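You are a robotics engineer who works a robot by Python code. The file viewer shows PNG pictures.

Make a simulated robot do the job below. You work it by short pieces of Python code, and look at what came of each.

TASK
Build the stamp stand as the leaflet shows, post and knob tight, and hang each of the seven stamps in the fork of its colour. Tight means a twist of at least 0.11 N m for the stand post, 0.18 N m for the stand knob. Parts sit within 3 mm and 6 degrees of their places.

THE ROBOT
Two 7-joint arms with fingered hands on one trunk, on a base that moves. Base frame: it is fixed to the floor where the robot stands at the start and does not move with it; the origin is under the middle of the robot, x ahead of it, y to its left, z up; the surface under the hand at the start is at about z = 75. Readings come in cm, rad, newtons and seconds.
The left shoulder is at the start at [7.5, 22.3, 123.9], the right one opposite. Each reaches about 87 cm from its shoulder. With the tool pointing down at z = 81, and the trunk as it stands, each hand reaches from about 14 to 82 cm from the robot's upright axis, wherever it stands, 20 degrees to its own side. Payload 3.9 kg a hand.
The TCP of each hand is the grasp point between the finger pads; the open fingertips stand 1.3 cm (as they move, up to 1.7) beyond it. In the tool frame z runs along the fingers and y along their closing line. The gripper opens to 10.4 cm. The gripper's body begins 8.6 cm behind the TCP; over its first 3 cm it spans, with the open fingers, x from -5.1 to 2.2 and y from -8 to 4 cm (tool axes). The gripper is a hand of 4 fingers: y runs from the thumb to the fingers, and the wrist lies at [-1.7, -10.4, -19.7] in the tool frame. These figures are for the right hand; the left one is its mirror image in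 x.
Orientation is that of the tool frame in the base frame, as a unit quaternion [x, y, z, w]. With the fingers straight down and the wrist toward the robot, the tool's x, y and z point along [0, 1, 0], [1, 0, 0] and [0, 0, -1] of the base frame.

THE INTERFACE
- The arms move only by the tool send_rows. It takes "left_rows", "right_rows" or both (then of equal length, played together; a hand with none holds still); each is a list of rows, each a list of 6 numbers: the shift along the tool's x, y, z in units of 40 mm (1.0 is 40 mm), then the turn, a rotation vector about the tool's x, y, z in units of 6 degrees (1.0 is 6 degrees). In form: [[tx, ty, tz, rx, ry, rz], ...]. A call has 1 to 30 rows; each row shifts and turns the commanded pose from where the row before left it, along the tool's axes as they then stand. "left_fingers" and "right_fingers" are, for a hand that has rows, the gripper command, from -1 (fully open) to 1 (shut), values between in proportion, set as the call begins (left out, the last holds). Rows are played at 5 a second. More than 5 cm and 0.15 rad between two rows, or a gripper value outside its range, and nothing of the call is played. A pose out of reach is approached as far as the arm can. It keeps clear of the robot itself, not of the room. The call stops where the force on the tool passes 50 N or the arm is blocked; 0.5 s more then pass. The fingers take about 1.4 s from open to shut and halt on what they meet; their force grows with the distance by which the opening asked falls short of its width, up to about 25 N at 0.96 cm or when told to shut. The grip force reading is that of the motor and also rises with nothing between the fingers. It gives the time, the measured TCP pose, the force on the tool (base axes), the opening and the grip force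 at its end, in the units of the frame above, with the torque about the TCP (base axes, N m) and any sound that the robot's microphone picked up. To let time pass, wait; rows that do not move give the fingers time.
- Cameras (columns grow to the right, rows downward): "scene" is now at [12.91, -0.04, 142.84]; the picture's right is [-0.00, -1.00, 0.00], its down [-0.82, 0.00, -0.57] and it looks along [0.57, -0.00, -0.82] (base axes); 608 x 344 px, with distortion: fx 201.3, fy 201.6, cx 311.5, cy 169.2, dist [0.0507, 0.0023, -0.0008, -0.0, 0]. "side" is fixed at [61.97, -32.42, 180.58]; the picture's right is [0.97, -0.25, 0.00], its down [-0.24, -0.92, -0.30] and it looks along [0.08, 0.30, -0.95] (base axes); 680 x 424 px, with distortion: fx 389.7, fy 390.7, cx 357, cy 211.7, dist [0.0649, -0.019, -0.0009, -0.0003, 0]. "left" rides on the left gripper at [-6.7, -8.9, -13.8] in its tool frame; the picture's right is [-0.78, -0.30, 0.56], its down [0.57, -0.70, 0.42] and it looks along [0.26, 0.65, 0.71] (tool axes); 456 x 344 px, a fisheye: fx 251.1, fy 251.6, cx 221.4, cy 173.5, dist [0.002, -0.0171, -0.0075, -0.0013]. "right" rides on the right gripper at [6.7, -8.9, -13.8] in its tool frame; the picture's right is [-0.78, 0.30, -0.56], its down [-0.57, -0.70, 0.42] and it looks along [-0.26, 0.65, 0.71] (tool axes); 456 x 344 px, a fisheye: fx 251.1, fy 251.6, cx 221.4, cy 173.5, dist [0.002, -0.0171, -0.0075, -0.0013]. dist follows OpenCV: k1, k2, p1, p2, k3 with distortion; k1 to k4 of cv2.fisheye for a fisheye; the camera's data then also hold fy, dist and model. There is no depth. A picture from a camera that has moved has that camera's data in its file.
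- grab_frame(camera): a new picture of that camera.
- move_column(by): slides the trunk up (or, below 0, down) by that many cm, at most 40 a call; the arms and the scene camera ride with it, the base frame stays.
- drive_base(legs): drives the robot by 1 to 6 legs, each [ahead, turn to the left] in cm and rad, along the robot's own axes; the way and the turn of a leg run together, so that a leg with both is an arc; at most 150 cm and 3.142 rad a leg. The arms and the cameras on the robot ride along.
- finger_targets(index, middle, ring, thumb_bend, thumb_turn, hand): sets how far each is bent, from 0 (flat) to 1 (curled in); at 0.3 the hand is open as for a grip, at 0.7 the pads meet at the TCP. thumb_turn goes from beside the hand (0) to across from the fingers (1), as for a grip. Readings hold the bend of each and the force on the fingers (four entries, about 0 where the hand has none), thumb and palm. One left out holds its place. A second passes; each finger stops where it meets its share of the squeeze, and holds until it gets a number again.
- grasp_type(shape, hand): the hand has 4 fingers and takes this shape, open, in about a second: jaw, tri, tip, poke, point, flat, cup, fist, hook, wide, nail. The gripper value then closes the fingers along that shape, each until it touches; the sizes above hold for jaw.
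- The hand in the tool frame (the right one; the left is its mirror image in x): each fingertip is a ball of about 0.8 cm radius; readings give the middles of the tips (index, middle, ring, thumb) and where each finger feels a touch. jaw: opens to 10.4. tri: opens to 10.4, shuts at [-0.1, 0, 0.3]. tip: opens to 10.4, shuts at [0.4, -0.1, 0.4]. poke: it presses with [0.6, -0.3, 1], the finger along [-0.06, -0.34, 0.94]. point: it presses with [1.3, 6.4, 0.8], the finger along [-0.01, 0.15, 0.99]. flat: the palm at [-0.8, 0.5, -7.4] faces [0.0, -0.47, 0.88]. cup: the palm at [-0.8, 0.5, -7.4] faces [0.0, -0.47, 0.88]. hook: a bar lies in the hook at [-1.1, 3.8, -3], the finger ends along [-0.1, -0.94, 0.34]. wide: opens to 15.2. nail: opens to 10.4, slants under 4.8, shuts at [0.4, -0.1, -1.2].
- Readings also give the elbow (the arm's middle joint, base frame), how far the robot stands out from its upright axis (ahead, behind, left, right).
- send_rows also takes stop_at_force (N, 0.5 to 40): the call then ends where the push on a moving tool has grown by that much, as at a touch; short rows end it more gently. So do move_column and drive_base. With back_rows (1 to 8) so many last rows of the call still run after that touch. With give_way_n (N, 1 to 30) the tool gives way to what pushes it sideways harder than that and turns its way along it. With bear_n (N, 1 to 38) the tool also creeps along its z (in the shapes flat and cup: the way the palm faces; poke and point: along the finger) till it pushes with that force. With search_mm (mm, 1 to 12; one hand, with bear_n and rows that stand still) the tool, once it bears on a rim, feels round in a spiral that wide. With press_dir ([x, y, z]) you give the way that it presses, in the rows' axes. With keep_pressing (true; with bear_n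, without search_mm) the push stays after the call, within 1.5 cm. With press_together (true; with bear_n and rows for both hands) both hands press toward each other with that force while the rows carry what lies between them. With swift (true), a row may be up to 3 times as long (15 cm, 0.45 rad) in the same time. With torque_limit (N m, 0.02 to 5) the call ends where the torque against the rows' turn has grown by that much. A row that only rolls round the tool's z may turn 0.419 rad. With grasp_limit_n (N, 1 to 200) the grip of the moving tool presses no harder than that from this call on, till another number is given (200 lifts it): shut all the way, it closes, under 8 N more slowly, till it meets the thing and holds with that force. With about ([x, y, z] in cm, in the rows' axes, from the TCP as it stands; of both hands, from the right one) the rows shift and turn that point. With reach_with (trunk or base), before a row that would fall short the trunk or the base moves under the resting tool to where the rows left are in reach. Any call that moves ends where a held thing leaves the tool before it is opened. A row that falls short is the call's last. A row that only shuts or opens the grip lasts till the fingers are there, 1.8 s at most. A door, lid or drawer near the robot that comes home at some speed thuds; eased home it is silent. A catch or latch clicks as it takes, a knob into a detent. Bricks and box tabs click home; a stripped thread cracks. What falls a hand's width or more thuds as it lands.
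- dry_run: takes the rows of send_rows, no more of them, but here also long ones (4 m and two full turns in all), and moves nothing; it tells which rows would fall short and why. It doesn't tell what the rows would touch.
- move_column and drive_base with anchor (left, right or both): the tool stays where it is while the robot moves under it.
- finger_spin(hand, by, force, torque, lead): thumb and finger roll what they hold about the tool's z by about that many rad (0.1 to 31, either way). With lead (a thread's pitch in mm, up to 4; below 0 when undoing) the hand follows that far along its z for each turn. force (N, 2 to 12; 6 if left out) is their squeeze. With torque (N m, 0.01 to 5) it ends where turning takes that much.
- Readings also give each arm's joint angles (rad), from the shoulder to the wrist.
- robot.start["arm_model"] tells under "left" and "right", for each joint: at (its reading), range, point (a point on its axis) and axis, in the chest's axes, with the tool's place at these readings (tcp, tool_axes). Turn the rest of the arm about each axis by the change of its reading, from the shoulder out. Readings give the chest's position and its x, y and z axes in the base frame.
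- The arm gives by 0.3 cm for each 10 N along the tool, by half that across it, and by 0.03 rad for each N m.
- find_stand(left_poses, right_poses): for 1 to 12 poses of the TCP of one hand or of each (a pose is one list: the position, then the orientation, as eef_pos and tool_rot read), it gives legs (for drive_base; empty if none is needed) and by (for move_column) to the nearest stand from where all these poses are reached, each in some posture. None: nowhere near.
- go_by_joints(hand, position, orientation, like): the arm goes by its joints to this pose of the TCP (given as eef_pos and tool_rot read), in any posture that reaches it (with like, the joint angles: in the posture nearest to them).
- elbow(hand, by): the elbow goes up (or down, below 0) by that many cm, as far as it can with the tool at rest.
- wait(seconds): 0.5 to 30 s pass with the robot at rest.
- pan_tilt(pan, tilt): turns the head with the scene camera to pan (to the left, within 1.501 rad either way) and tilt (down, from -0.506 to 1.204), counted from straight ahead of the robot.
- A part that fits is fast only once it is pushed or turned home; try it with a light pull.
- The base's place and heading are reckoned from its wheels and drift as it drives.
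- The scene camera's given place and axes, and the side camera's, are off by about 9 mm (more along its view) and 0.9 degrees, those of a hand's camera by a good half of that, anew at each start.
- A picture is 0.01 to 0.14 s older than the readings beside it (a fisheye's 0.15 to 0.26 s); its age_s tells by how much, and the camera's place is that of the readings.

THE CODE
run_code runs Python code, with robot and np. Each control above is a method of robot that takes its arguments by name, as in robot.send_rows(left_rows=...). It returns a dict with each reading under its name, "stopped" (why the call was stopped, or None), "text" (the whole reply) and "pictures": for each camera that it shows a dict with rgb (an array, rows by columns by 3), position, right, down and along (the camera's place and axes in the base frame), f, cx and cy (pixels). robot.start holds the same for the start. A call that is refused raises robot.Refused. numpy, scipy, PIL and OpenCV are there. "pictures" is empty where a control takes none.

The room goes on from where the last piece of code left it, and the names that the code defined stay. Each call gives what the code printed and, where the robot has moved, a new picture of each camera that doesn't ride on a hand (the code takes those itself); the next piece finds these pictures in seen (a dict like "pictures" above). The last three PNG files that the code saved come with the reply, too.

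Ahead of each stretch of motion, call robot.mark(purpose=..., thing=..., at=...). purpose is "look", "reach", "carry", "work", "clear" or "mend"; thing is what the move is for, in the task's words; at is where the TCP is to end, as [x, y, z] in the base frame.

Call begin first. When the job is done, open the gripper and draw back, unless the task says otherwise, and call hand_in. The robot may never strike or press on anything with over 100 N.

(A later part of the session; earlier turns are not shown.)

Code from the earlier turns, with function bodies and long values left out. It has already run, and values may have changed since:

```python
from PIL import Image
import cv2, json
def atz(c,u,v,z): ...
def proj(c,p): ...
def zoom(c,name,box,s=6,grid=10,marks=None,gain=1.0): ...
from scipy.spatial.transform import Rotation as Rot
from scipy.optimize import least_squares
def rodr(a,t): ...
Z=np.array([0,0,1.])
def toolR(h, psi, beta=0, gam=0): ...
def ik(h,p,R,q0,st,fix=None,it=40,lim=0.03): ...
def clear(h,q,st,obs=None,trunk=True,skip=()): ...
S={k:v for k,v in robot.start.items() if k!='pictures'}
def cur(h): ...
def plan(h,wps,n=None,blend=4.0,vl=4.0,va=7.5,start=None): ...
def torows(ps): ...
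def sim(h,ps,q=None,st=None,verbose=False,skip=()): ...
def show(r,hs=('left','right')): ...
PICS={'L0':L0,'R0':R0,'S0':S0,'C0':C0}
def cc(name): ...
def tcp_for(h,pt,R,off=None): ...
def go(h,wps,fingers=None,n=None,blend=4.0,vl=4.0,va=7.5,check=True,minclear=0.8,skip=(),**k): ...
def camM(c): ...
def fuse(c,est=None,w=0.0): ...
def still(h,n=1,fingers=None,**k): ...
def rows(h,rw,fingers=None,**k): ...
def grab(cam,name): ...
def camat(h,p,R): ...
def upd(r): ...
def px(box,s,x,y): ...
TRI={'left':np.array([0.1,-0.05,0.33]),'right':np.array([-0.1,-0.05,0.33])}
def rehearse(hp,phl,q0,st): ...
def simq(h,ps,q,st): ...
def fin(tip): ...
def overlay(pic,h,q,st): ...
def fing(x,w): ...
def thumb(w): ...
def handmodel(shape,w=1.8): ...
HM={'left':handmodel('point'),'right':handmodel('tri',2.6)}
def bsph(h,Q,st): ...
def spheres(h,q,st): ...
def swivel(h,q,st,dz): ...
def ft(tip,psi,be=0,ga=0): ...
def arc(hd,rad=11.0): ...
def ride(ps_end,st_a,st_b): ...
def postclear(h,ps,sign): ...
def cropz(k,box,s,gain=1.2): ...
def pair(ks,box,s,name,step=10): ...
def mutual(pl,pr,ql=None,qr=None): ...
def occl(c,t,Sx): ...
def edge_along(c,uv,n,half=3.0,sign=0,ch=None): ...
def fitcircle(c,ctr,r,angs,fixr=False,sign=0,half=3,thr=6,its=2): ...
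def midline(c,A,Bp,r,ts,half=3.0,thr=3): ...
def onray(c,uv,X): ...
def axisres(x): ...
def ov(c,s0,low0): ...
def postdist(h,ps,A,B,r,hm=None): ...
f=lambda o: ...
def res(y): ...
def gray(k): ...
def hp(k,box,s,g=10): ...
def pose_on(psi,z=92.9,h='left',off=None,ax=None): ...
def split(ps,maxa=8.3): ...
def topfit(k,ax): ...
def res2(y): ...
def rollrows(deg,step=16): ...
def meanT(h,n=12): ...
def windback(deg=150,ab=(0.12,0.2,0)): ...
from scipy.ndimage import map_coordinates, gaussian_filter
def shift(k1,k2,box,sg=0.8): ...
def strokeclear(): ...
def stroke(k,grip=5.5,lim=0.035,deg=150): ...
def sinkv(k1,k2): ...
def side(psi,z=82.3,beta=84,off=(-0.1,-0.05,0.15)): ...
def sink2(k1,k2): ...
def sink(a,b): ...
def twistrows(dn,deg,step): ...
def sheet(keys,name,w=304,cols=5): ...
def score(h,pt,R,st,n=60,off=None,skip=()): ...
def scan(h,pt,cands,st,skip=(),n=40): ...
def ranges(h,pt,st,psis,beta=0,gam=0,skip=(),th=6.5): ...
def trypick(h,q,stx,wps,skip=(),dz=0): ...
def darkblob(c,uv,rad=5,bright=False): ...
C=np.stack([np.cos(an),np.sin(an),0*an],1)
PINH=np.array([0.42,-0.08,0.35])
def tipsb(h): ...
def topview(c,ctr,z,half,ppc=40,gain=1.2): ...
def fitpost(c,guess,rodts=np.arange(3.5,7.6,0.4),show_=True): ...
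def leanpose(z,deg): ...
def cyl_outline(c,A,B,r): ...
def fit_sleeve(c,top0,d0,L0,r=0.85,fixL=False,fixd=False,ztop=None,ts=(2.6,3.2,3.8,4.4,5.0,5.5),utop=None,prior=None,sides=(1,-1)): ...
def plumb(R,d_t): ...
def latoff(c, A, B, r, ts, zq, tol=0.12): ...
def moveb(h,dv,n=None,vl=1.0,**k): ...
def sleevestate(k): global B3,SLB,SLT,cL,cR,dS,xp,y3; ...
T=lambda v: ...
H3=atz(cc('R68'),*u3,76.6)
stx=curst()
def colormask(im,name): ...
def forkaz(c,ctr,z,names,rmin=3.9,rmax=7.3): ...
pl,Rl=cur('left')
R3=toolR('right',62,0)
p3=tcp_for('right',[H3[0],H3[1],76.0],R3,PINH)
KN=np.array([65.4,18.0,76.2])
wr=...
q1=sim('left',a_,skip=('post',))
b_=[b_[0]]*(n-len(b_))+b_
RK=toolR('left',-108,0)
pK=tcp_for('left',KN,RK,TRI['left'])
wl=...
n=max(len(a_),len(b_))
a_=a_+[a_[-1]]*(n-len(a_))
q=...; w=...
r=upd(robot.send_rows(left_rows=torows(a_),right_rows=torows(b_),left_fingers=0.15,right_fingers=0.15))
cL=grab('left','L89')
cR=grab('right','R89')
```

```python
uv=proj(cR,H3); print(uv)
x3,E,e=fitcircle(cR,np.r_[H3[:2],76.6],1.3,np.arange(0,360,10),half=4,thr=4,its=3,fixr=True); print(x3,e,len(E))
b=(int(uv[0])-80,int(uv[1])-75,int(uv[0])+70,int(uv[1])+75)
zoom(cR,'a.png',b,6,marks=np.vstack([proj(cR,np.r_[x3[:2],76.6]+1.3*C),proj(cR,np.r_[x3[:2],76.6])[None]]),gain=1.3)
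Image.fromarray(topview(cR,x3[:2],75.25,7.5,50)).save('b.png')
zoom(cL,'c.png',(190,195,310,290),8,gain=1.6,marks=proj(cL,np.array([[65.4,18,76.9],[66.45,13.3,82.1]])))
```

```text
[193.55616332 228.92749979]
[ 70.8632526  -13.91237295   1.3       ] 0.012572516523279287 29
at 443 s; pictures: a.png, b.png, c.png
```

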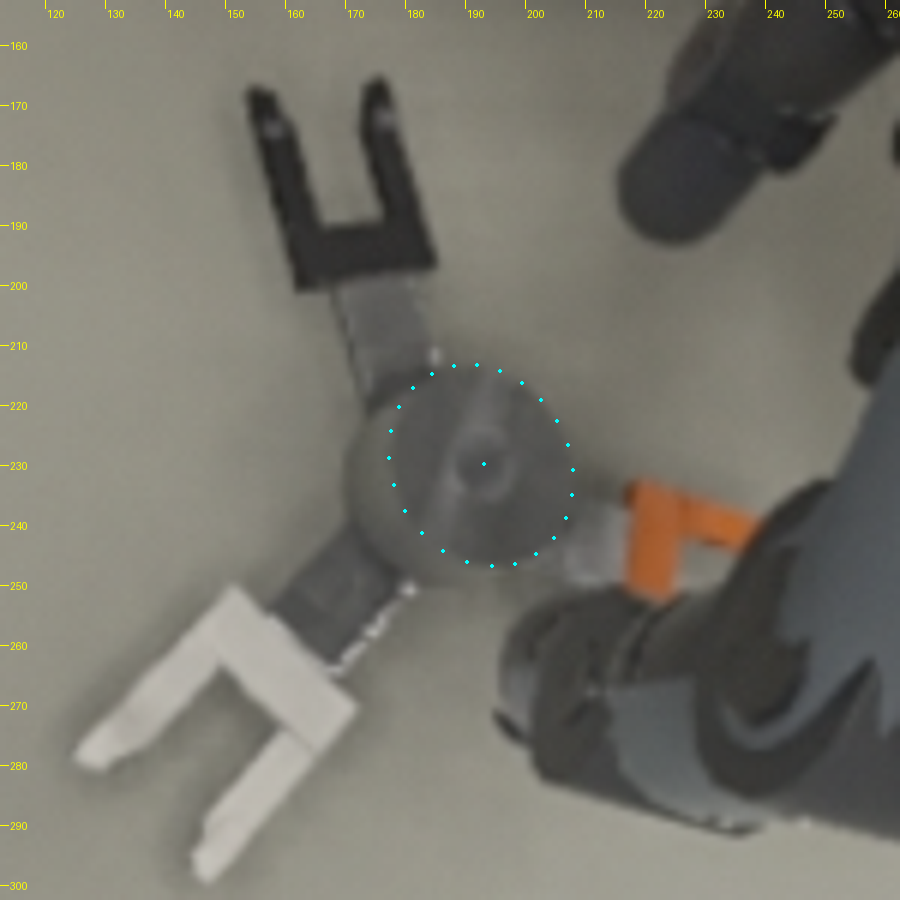

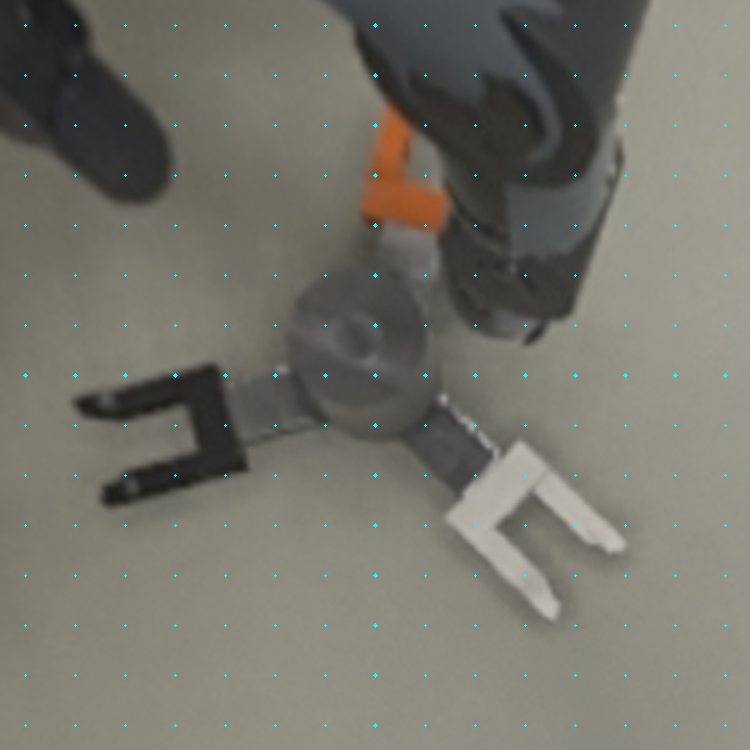

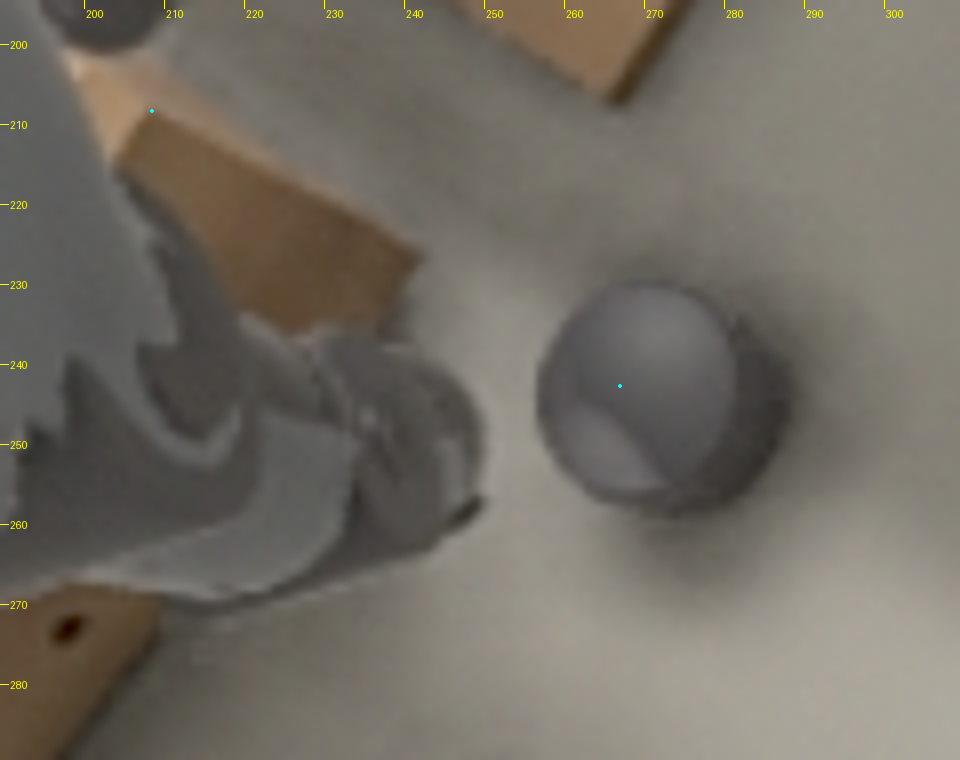

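```python
H3=np.r_[x3[:2],76.6]; pT,RT=cR['tool']; p,R=cur('right')
p3=tcp_for('right',[H3[0],H3[1],76.0],R3,[0.45,-0.08,0.35])+(p-pT)*[1,1,0]
r=go('right',[(p3+[0,0,1.6],R3),(p3,R3)],fingers=0.2,vl=1.0,va=7,blend=0.6,skip=('table',),stop_at_force=4)
cR=grab('right','R90'); pT,RT=cR['tool']
x3b,E,e=fitcircle(cR,H3,1.3,np.arange(0,360,10),half=4,thr=3,its=3,fixr=True); Hc=np.r_[x3b[:2],76.6]; print(x3b,e,len(E),'in tool',RT.T@(Hc-pT))
uv=proj(cR,H3); b=(int(uv[0])-80,int(uv[1])-80,int(uv[0])+70,int(uv[1])+70)
zoom(cR,'a.png',b,5.5,marks=np.vstack([proj(cR,Hc+1.3*C),proj(cR,tipsb('right')[[0,3]])]),gain=1.5)
```

```text
clear (3.0, 'leaflet', 'fore')
t 444.6 stopped None
right [ 71.17 -14.03  76.59] psi 62.1 z [ 0.002  0.001 -1.   ] F [1.4, 0.9, 1.9] T [-0.06, 0.02, 0.02] w 4.16 gf 0.1 ff [0.1, 0.1, 0.0, 0.0, 1.9, 0.0]
   q [ 0.881  0.304 -0.801  0.789  1.375 -0.899 -0.934] elb [34.74, -29.1, 108.57] (2.1, 'table', 'hand17') chest z 124.44
   right_touch : [None, None, None, [0.45, -3.29, 1.32]]
   right joints allow a turn about the tool's z of : [2.269, 0.0]
[ 70.99579283 -13.8883631    1.3       ] 0.013754566593767947 29 in tool [0.23999791 0.08029321 0.03521938]
at 445 s; pictures: scene, side, a.png
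```

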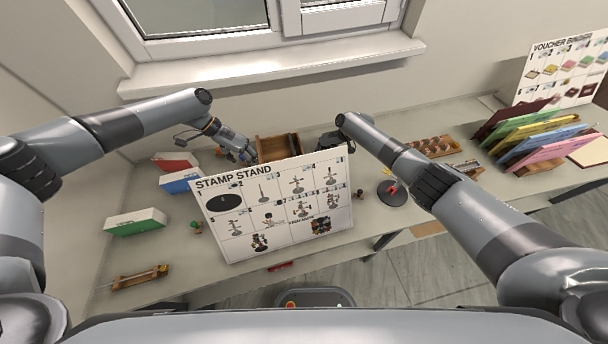

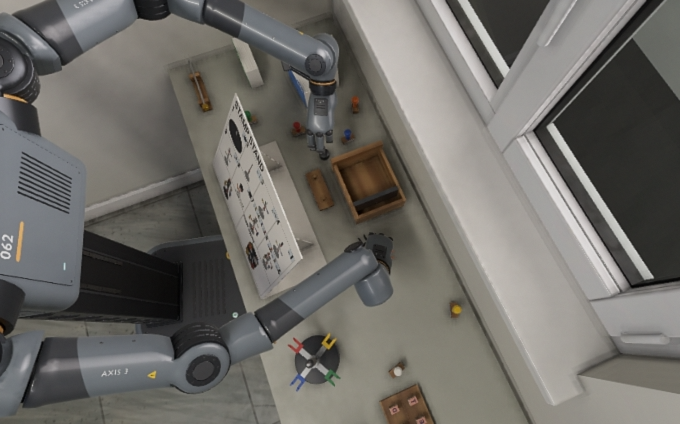

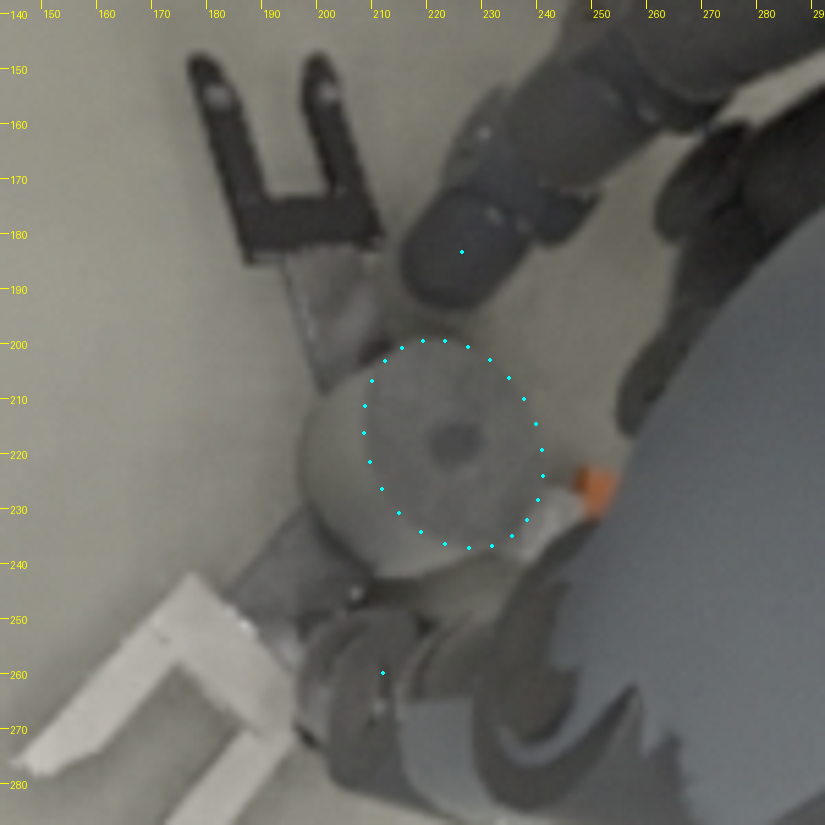

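```python
r=still('right',3,fingers=1.0,grasp_limit_n=8); print(S.get('right_touch'))
cR=grab('right','R91')
robot.mark(purpose='carry',thing='three-fork star',at=[50.8,-35.85,97.0])
ok=min(S['right_finger forces'][0],S['right_finger forces'][4])>4
if ok:
    p,R=cur('right'); r=go('right',[(p+[0,-0.3,4.5],R)],vl=0.9,skip=('table',))
cR=grab('right','R92'); pair(['R91','R92'],(130,130,300,300),4.7,'a.png')
```

```text
t 446.3 stopped None
right [ 71.13 -14.09  76.47] psi 62.1 z [ 0.003  0.003 -1.   ] F [-0.5, 0.6, 0.3] T [-0.01, 0.01, 0.01] w 2.34 gf 3.3 ff [1.8, 0.1, 0.0, 0.0, 1.6, 0.0]
   q [ 0.881  0.304 -0.801  0.785  1.377 -0.897 -0.937] elb [34.74, -29.1, 108.57] (2.0, 'table', 'hand17') chest z 124.43
   left_mean force : [0.12, 0.12, 0.11]
   right_mean force : [-0.19, -0.09, 1.43]
   right_touch : [[0.78, 1.9, 0.7], None, None, [0.3, -0.97, 0.48]]
   right joints allow a turn about the tool's z of : [2.269, 0.0]
   tips [[0.96, 2.22, 0.38], [-1.14, -0.4, -4.6], [-3.04, -0.72, -5.38], [0.04, -1.46, 0.34]]
[[0.78, 1.9, 0.7], None, None, [0.3, -0.97, 0.48]]
at 446 s; pictures: scene, side, a.png
```

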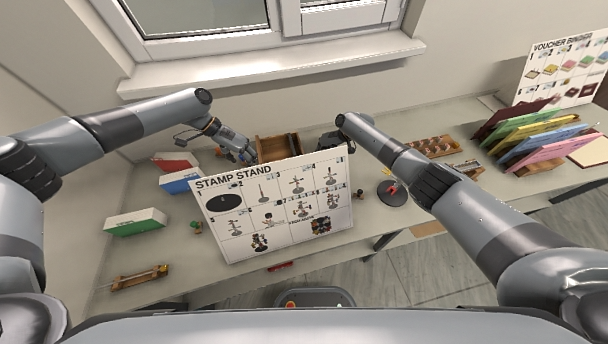

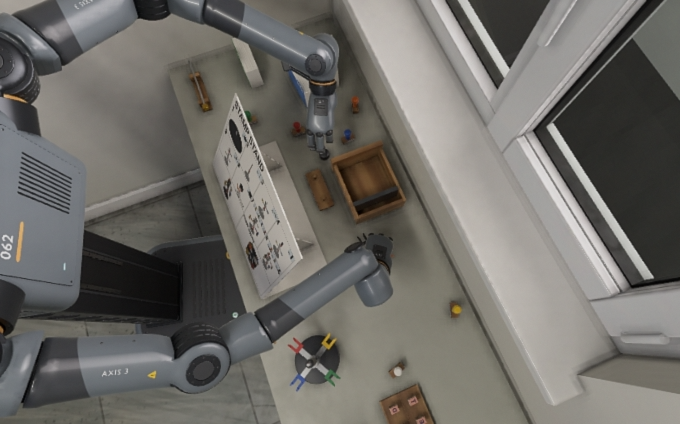

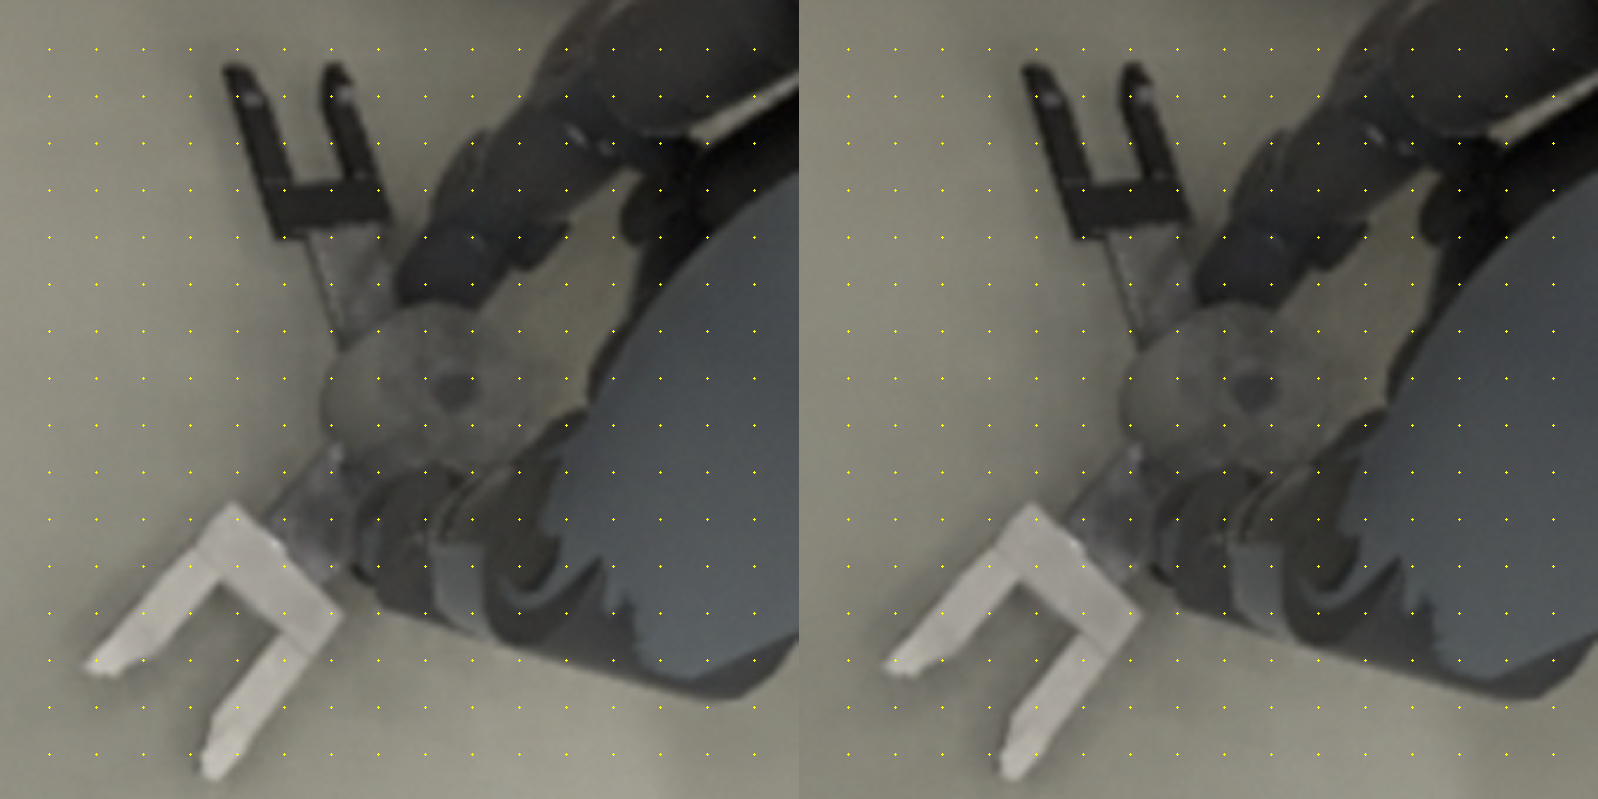

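```python
r=still('right',3); print(S.get('right_touch'))
cR=grab('right','R91')
ok=min(S['right_finger forces'][0],S['right_finger forces'][4])>4
if ok:
    p,R=cur('right'); r=go('right',[(p+[0,-0.3,4.5],R)],vl=0.9,skip=('table',))
cR=grab('right','R92'); pair(['R91','R92'],(130,130,300,300),4.7,'a.png')
```

```text
t 447.4 stopped None
right [ 71.14 -14.07  76.46] psi 62.1 z [ 0.003  0.003 -1.   ] F [-0.4, 1.6, 0.6] T [-0.01, -0.01, -0.03] w 2.34 gf 5.1 ff [3.9, 0.1, 0.0, 0.1, 3.6, 0.0]
   q [ 0.881  0.302 -0.801  0.785  1.377 -0.897 -0.939] elb [34.74, -29.1, 108.57] (2.0, 'table', 'hand17') chest z 124.43
   left_mean force : [0.21, 0.34, 0.08]
   right_mean force : [0.22, 0.11, 0.25]
   right_touch : [[0.81, 1.7, 0.73], None, None, [0.21, -1.01, 0.42]]
   right joints allow a turn about the tool's z of : [2.269, 0.0]
   tips [[0.9, 2.15, 0.4], [-1.06, -0.35, -5.44], [-3.03, -0.48, -6.13], [-0.04, -1.5, 0.22]]
[[0.81, 1.7, 0.73], None, None, [0.21, -1.01, 0.42]]
at 447 s; pictures: scene, side, a.png
```

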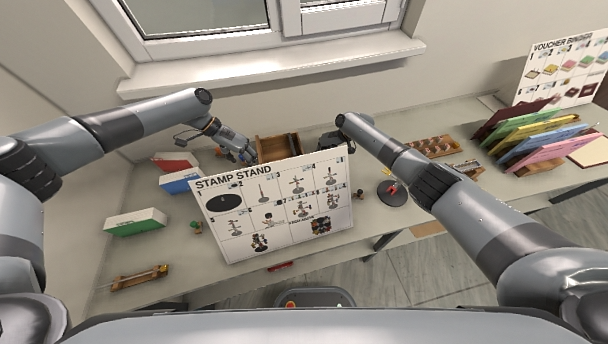

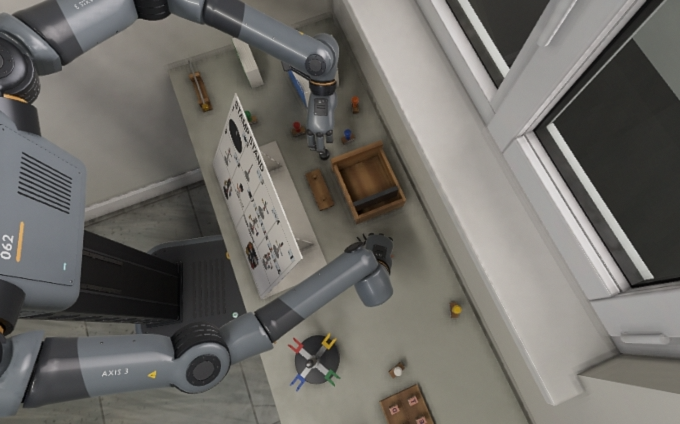

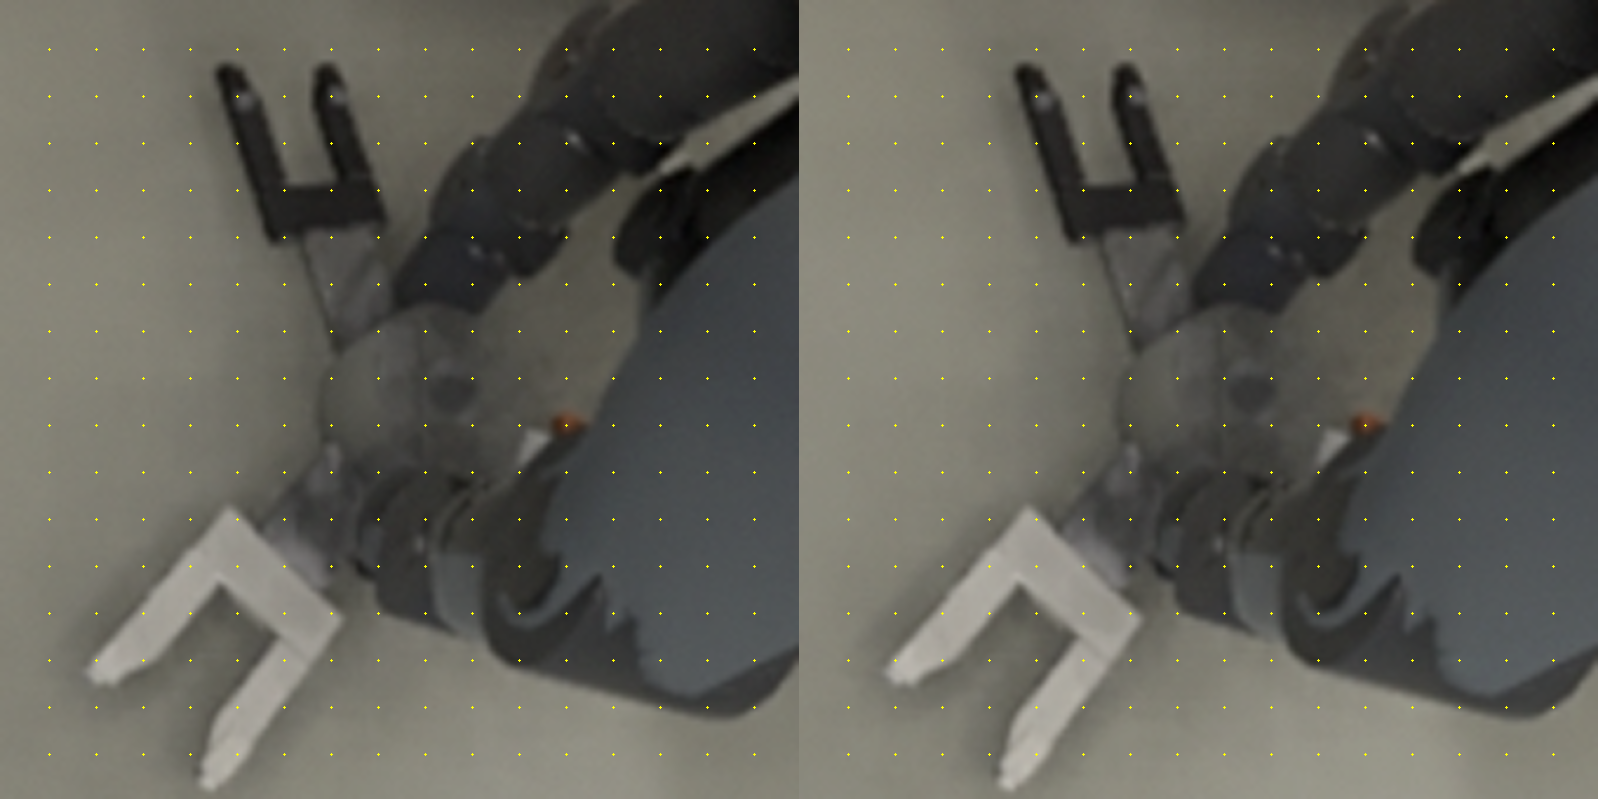

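```python
p,R=cur('right'); r=go('right',[(p+[0,-0.2,3.0],R)],vl=0.7,skip=('table',)); print(S['right_fingertips'])
cR=grab('right','R92'); pair(['R91','R92'],(130,130,300,300),4.7,'a.png')
```

```text
clear (3.2, 'leaflet', 'fore')
t 448.9 stopped None
right [ 71.25 -14.18  79.51] psi 62.1 z [ 0.002  0.001 -1.   ] F [0.1, 0.0, -0.7] T [0.0, -0.01, 0.0] w 2.13 gf 8.1 ff [6.2, 0.1, 0.0, 0.0, 5.9, 0.0]
   q [ 0.862  0.375 -0.798  0.942  1.335 -0.942 -0.831] elb [34.43, -31.07, 108.39] (3.8, 'leaflet', 'fore') chest z 124.43
   right_touch : [[0.68, 1.6, 0.53], None, None, [0.05, -0.81, 0.28]]
   right joints allow a turn about the tool's z of : [2.269, -0.175]
[[0.9, 2.15, 0.4], [-1.08, -0.26, -5.72], [-3.03, -0.49, -6.41], [-0.1, -1.35, 0.29]]
at 449 s; pictures: scene, side, a.png
```

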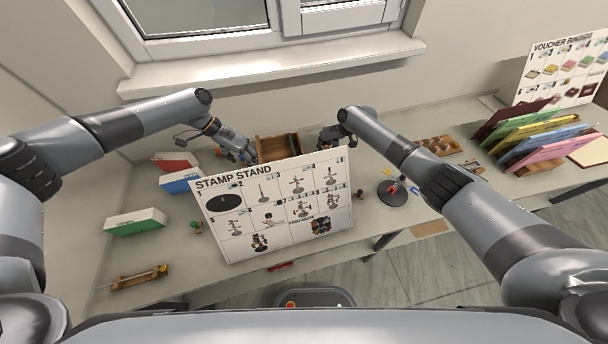

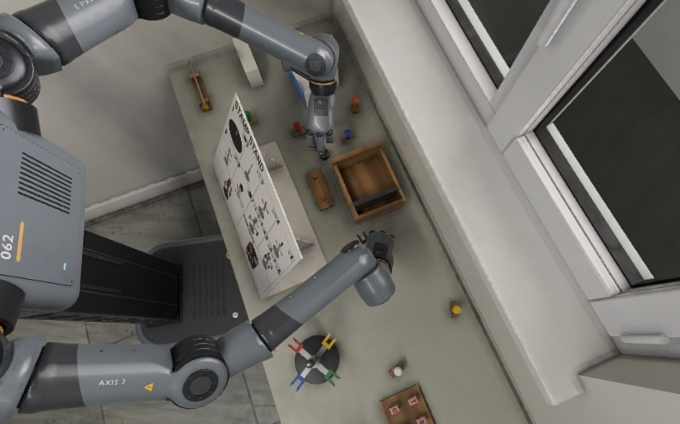

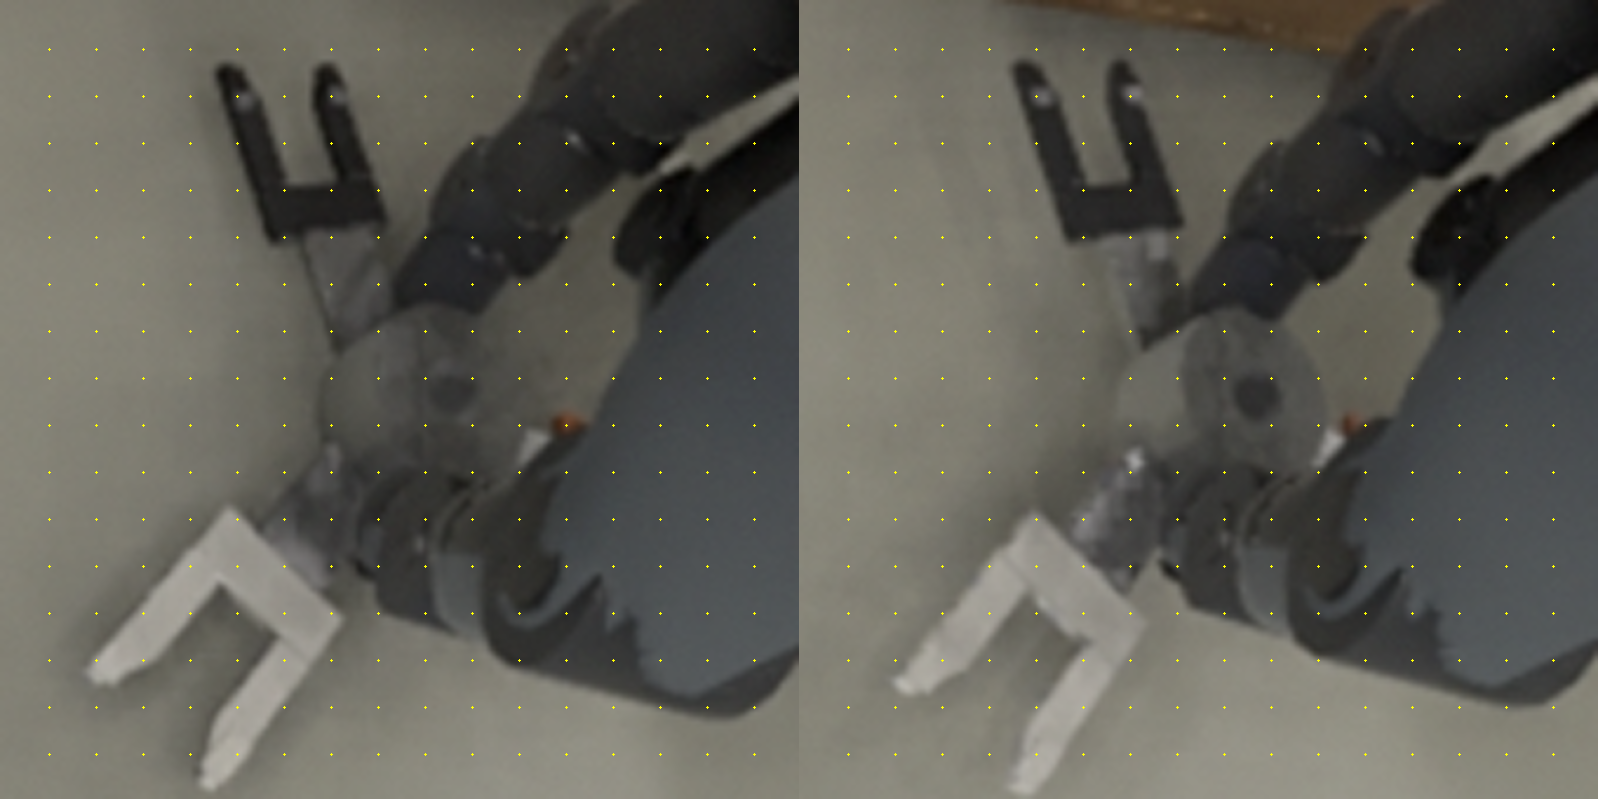

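```python
def chan(k,mode):
    im=PICS[k]['rgb'].astype(float); return im.mean(2)
def track(k1,k2,uv,half=5,init=(0,0)):
    a=gaussian_filter(gray(k1).astype(float),0.7); b=gaussian_filter(gray(k2).astype(float),0.7); u,v=int(round(uv[0])),int(round(uv[1]))
    Y,X=np.mgrid[v-half:v+half+1,u-half:u+half+1]; A=a[Y,X]; m=half+10; bb=b[v-m:v+m+1,u-m:u+m+1]
    f=lambda s:(map_coordinates(bb,[Y-v+m+s[1]-10,X-u+m+s[0]-10],order=3,mode='nearest')*s[2]+s[3]-A).ravel()
    s=least_squares(f,[10.1+init[0],10.1+init[1],1,1.0],loss='soft_l1',f_scale=5,diff_step=1e-3); return np.array(uv)+s.x[:2]-10
c1=cc('R91'); F1=[(178.5,146),(199,146),(188,180),(211,176),(192,170),(151,273),(174,296),(179,239),(202,261),(177,254)]
hole1=darkblob(c1,(226,213.5),6); pT1,RT1=c1['tool']
M3=np.array([RT1.T@(atz(c1,u,v,75.28)-pT1) for u,v in F1]+[RT1.T@(atz(c1,*hole1,76.6)-pT1)]); print(M3.round(2))
def starpose(k,prev=None):
    c=cc(k); pT,RT=c['tool']; U=np.array([track('R91',k,f_) for f_ in F1]+[darkblob(c,(227,214),6)]); h0=M3[-1]
    def f(y): 
        P_=(M3-h0)@Rot.from_rotvec(y[3:]).as_matrix().T+h0+y[:3]; return np.r_[((proj(c,pT+P_@RT.T)-U)*np.r_[np.ones(len(F1)),3][:,None]).ravel(),y[2]*5]
    s=least_squares(f,np.zeros(6),loss='soft_l1',f_scale=0.3); Q=Rot.from_rotvec(s.x[3:]).as_matrix(); d_=Q@(RT1.T@(-Z)); top=h0+s.x[:3]
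    print('shift',s.x[:3].round(2),'rot deg',np.degrees(s.x[3:]).round(1),'res',np.abs(s.fun).mean().round(2),'top',top.round(2),'axis',d_.round(3)); return top,d_,Q
top3,d3,Q3=starpose('R92')
print('black azimuth on the table',forkaz(c1,atz(c1,*hole1,76.6)[:2],75.28,['black'],3.0,6.2))
zoom(cc('R92'),'a.png',(130,130,300,305),5,marks=[track('R91','R92',f_) for f_ in F1])
```

```text
[[ 5.18  3.73  1.21]
 [ 3.84  4.98  1.22]
 [ 3.36  1.72  1.21]
 [ 1.95  3.24  1.21]
 [ 3.44  2.65  1.21]
 [ 2.86 -5.16  1.18]
 [ 1.06 -5.75  1.18]
 [ 2.18 -2.39  1.19]
 [ 0.2  -2.9   1.19]
 [ 1.9  -3.32  1.19]
 [ 0.4   0.3  -0.11]]
shift [-0.07 -0.02 -0.  ] rot deg [ 0.   2.8 -1.5] res 0.21 top [ 0.33  0.28 -0.12] axis [ 0.051 -0.005  0.999]
black azimuth on the table {'black': (24.9, 2.81, np.float64(28.02))}
at 449 s; pictures: a.png
```

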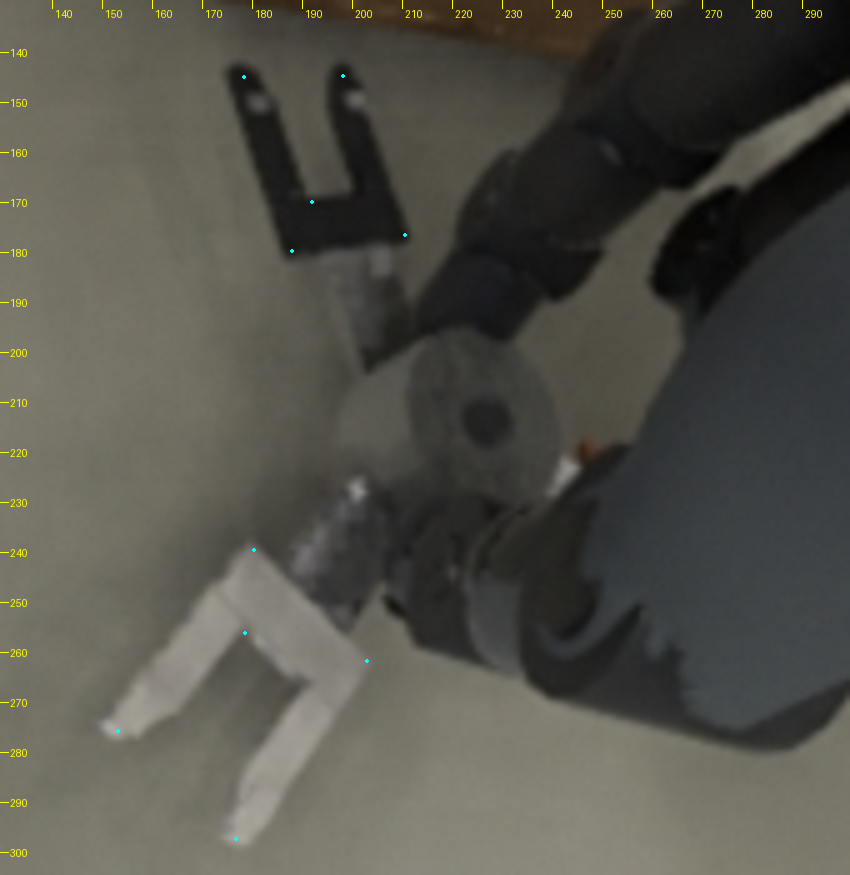

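```python
HB3=top3+1.6*d3
POST=np.array([50.83,-35.82,94.7]); p,R=cur('right')
Rp=plumb(toolR('right',34.4),d3); pp=POST+[0,0,2.2]-Rp@HB3
wr=[(p+[-0.5,-2,8],R),(np.array([64.5,-26.5,98.5]),toolR('right',48)),(pp,Rp)]
HM['right']=np.vstack([handmodel('tip',2.6),[[4.5,4.3,1.2,1.2],[2,-5.4,1.2,1.2],[-5.2,1.8,1.2,1.2]]])
b_=plan('right',wr,vl=1.9,va=3,blend=4); sim('right',b_,skip=('table','post'))
print([(round(np.linalg.norm((p_+R_@HB3)[:2]-POST[:2]),1),round((p_+R_@HB3)[2],1)) for p_,R_ in b_[10:]])
r=go('right',wr,vl=1.9,va=3,blend=4,skip=('table','post'))
cR=grab('right','R93'); top3,d3,Q3=starpose('R93'); HB3=top3+1.6*d3
xr,E,e=fitcircle(cR,np.r_[POST[:2],75.5],5.67,np.arange(0,360,5),half=4,thr=10,its=3,fixr=True); pT,RT=cR['tool']; print('plate',xr,e,'offset',pT+RT@HB3-np.r_[xr[:2],94.7],'axis',RT@d3)
mk=np.vstack([proj(cR,np.r_[xr[:2],91.95]+0.85*C),proj(cR,np.r_[xr[:2],94.65]+0.35*C[::3]),proj(cR,np.r_[xr[:2],85.65]+1.3*C)])
zoom(cR,'a.png',(90,150,260,320),5.5,marks=mk,gain=1.3)
```

```text
right sim: rows 23 maxerr 0.01 worst (2.3, 'drawer', 'hand20') at 0 end q [-0.1   1.35 -0.03  2.24  1.33 -0.95 -0.1 ] elb [  8. -52. 118.] minmargin (0.27, 4)
[(np.float64(21.3), np.float64(92.5)), (np.float64(20.0), np.float64(93.8)), (np.float64(18.7), np.float64(95.0)), (np.float64(17.2), np.float64(95.9)), (np.float64(15.7), np.float64(96.5)), (np.float64(14.0), np.float64(96.9)), (np.float64(12.2), np.float64(97.0)), (np.float64(10.3), np.float64(97.0)), (np.float64(8.4), np.float64(97.0)), (np.float64(6.5), np.float64(96.9)), (np.float64(4.7), np.float64(96.9)), (np.float64(2.8), np.float64(96.9)), (np.float64(0.9), np.float64(96.9)), (np.float64(0.0), np.float64(96.9))]
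clear (2.3, 'drawer', 'hand20')
t 454.0 stopped None
right [ 50.65 -36.28  98.35] psi 34.4 z [ 0.035 -0.041 -0.999] F [0.0, 0.6, -0.6] T [-0.01, -0.03, 0.01] w 2.26 gf 8.0 ff [7.0, 0.0, 0.1, 0.0, 6.7, 0.0]
   q [-0.115  1.382 -0.03   2.251  1.34  -0.925 -0.093] elb [8.23, -51.66, 118.44] (4.0, 'post', 'hand22') chest z 124.28
   right_touch : [[0.6, 1.62, 0.56], None, None, [0.16, -0.83, 0.32]]
   right joints allow a turn about the tool's z of : [1.745, -3.316]
shift [-0.08  0.04  0.09] rot deg [2.3 5.8 0. ] res 1.54 top [ 0.32  0.34 -0.03] axis [ 0.102 -0.045  0.994]
plate [ 50.82473053 -35.90123524   5.67      ] 0.04085989429647352 offset [-0.22205072  0.14697254  2.07006781] axis [-0.05974674  0.01813426 -0.99804883]
at 454 s; pictures: scene, side, a.png
```

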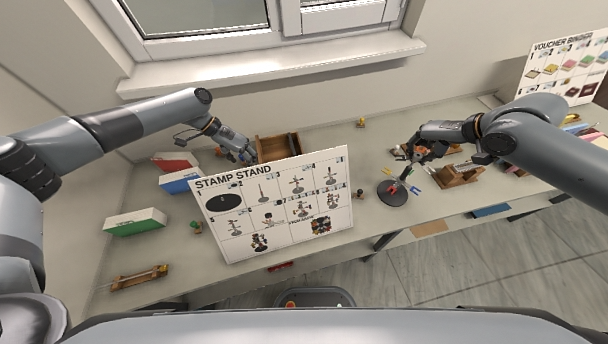

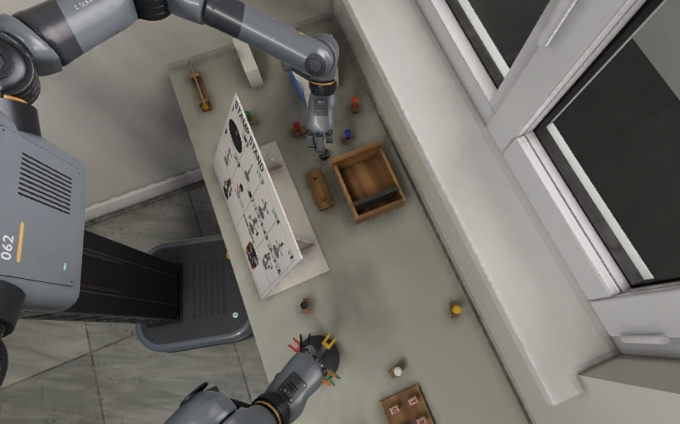

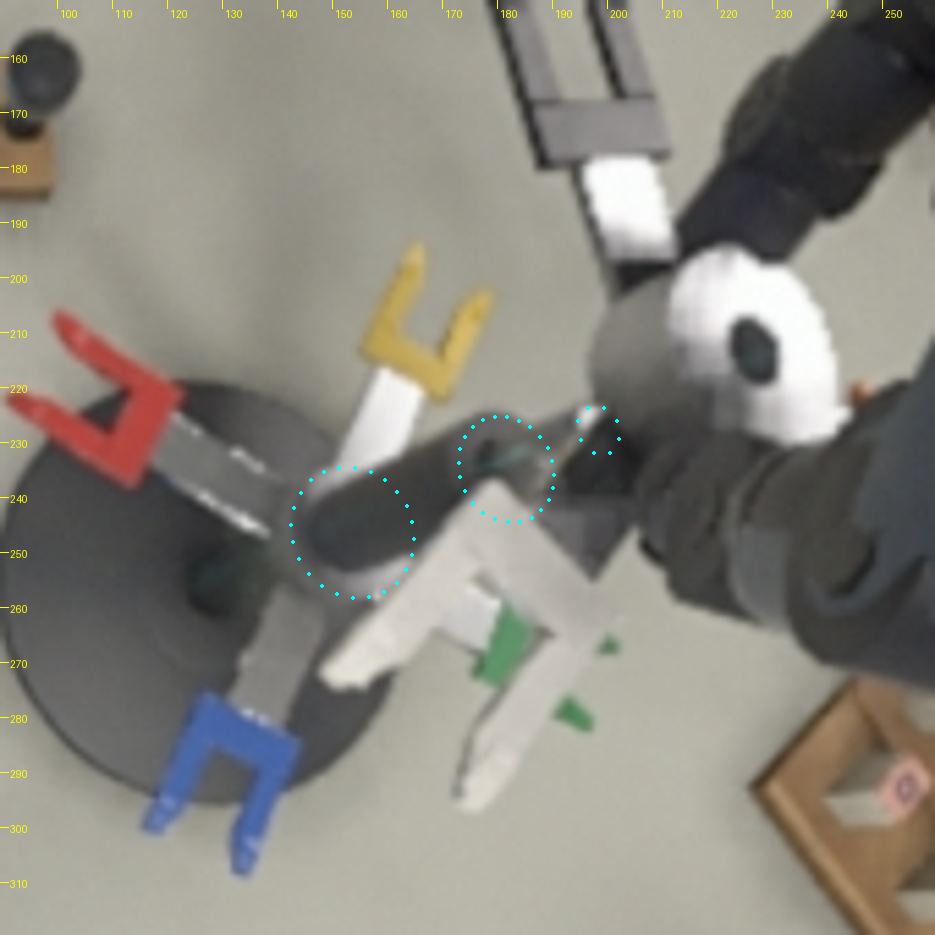

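```python
def gmag(k):
    im=gaussian_filter(PICS[k]['rgb'].astype(float),(0.7,0.7,0)); gx=np.gradient(im,axis=1); gy=np.gradient(im,axis=0); g=np.sqrt((gx**2+gy**2).sum(2)); return gaussian_filter(np.minimum(g,14),0.6)
def track2(k1,k2,uv,half=5,rad=5):
    a=gmag(k1); b=gmag(k2); u,v=int(round(uv[0])),int(round(uv[1])); A=a[v-half:v+half+1,u-half:u+half+1].astype(np.float32); Bm=b[v-half-rad:v+half+rad+1,u-half-rad:u+half+rad+1].astype(np.float32)
    cc_=cv2.matchTemplate(Bm,A,cv2.TM_CCOEFF_NORMED); up=cv2.resize(cc_,None,fx=10,fy=10,interpolation=cv2.INTER_CUBIC); j,i=np.unravel_index(up.argmax(),up.shape)
    return np.array(uv)+np.array([(i+0.5)/10-0.5-rad,(j+0.5)/10-0.5-rad]),up.max()
def starpose(k,hole0=(227,214)):
    c=cc(k); pT,RT=c['tool']; tr=[track2('R91',k,f_) for f_ in F1]; U=np.array([t_[0] for t_ in tr]+[darkblob(c,hole0,7)]); w=np.r_[[1.0 if t_[1]>0.55 else 0.05 for t_ in tr],3]; h0=M3[-1]
    def f(y): 
        P_=(M3-h0)@Rot.from_rotvec(y[3:]).as_matrix().T+h0+y[:3]; return np.r_[((proj(c,pT+P_@RT.T)-U)*w[:,None]).ravel(),y[2]*5]
    s=least_squares(f,np.zeros(6),loss='soft_l1',f_scale=0.3); Q=Rot.from_rotvec(s.x[3:]).as_matrix(); d_=Q@(RT1.T@(-Z)); top=h0+s.x[:3]
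    print(np.round([t_[1] for t_ in tr],2),'shift',s.x[:3].round(2),'rot deg',np.degrees(s.x[3:]).round(1),'res',np.abs(s.fun).mean().round(2),'top',top.round(2),'axis',d_.round(3)); return top,d_,Q,U
starpose('R92'); top3,d3,Q3,U=starpose('R93'); HB3=top3+1.6*d3
pT,RT=cR['tool']; print('offset',pT+RT@HB3-np.r_[xr[:2],94.7],'axis',RT@d3)
xs,Es,es=fitcircle(cR,np.r_[xr[:2],91.95],0.85,np.arange(0,360,15),half=2,thr=4,its=2,fixr=True); print(xs,es)
print(forkaz(cR,xr[:2],84.3,['red','yellow','blue']))
bd=RT@Q3@np.array([4.11,4.06,0]); print('black az',np.degrees(np.arctan2(bd[1],bd[0])))
zoom(cR,'a.png',(130,130,300,305),5,marks=U)
```

```text
[0.96 0.98 0.93 0.96 1.   0.97 0.99 0.94 0.95 0.96] shift [-0.05 -0.04 -0.04] rot deg [ 1.4  3.1 -1.1] res 0.22 top [ 0.35  0.26 -0.15] axis [ 0.056 -0.029  0.998]
[0.92 0.92 0.81 0.88 0.6  0.85 0.94 0.85 0.5  0.7 ] shift [-0.07 -0.    0.04] rot deg [1.9 5.4 0.1] res 0.43 top [ 0.33  0.3  -0.08] axis [ 0.095 -0.038  0.995]
offset [-0.24929005  0.13306105  2.11607673] axis [-0.05011713  0.01636539 -0.99860926]
[ 50.76460007 -35.75868577   0.85      ] 0.030349144498436398
{'red': (126.9, 5.18, np.float64(4.99)), 'yellow': (36.9, 5.25, np.float64(3.15)), 'blue': (216.6, 5.13, np.float64(4.51))}
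black az 79.58015833594001
at 454 s; pictures: a.png
```

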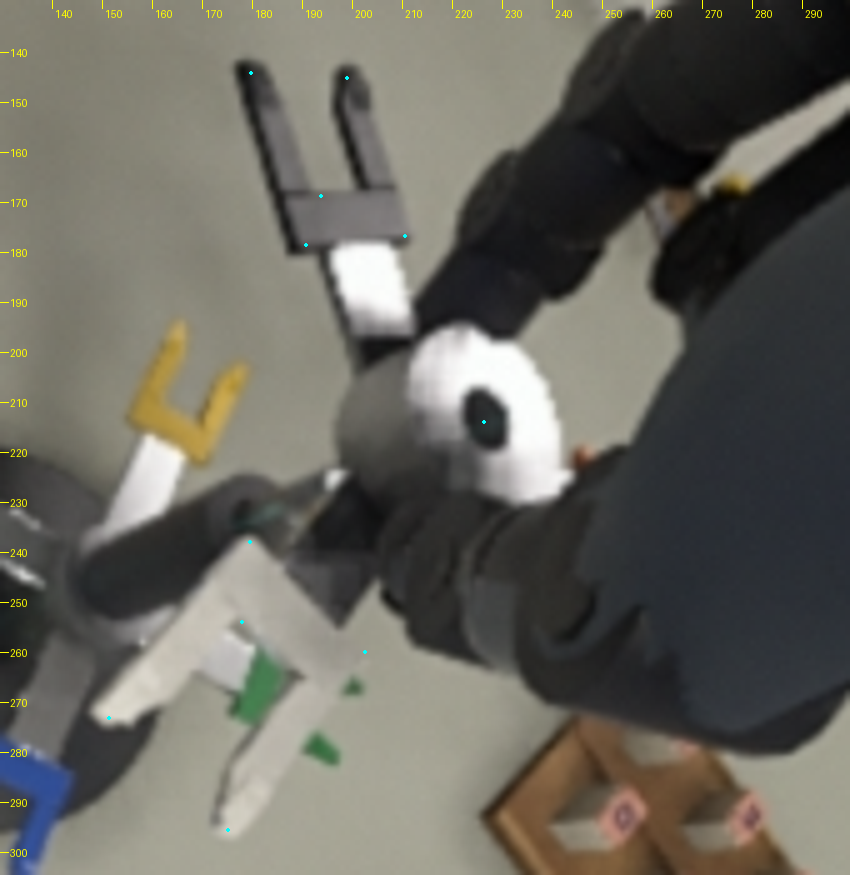

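```python
d3m=np.array([0.08,-0.033,0.996]); HB3=np.array([0.34,0.29,-0.1])+1.6*d3m
p,R=cur('right'); Rp=rodr(Z,np.radians(2))@plumb(R,d3m); b0=p+R@HB3; off=pT+RT@HB3-np.array([50.8,-35.85,94.7]); print(off)
pe=b0-off+[0,0,0.4]-Rp@HB3
r=go('right',[(pe,Rp)],vl=0.6,va=1.5,skip=('post','table'))
cR=grab('right','R94'); top3,d3,Q3,U=starpose('R94'); pT,RT=cR['tool']
xr,E,e=fitcircle(cR,np.r_[POST[:2],75.5],5.67,np.arange(0,360,5),half=4,thr=10,its=3,fixr=True)
xh,Eh,eh=fitcircle(cR,np.r_[xr[:2],85.65],1.3,np.arange(0,360,15),half=2.5,thr=4,its=2,fixr=True)
o2=latoff(cR,np.r_[xr[:2],86],np.r_[xr[:2],92],0.85,np.arange(0.8,3.2,0.3),92)
print('plate',xr,e,'hub',xh,eh,'sleeve lat',o2[:6]); print('offset',pT+RT@(top3+1.6*d3)-np.r_[xr[:2],94.7],pT+RT@HB3-np.r_[xr[:2],94.7],'axis',RT@d3)
mk=np.vstack([proj(cR,np.r_[xr[:2],91.95]+0.85*C),proj(cR,np.r_[xr[:2],85.65]+1.3*C)])
zoom(cR,'a.png',(100,150,260,310),5.5,marks=mk,gain=1.3)
```

```text
[-0.21700302  0.06573021  2.13966009]
clear (9.4, 'star4', 'hand21')
t 455.3 stopped None
right [ 50.93 -36.26  96.69] psi 36.6 z [ 0.07  -0.044 -0.997] F [0.1, -0.2, -1.1] T [-0.04, 0.0, 0.0] w 2.26 gf 8.4 ff [7.0, 0.1, 0.0, 0.0, 6.7, 0.1]
   q [-0.117  1.354 -0.072  2.229  1.314 -0.878 -0.164] elb [7.88, -51.71, 117.72] (3.1, 'post', 'hand17') chest z 124.28
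   right_touch : [[0.69, 1.59, 0.54], None, None, [0.15, -0.9, 0.34]]
   right joints allow a turn about the tool's z of : [2.618, -3.316]
[0.92 0.93 0.8  0.9  0.65 0.86 0.95 0.96 0.57 0.83] shift [-0.07 -0.04  0.04] rot deg [ 1.1  5.8 -0.2] res 0.55 top [ 0.33  0.26 -0.07] axis [ 0.103 -0.024  0.994]
plate [ 50.93286073 -35.76235779   5.67      ] 0.04465989742086007 hub [ 50.97473909 -35.82840387   1.3       ] 0.04165148148884534 sleeve lat (np.float64(0.11288111373904397), np.float64(0.02275586776328579), array([ 0.01356157,  0.99990804, -0.        ]), np.float64(1.737329213425419), 5, np.float64(0.013665530291116432))
offset [ 0.0448336  -0.117774    0.47142619] [ 0.07231666 -0.1290723   0.49882703] axis [-0.0097376   0.02420607 -0.99965956]
at 455 s; pictures: scene, side, a.png
```

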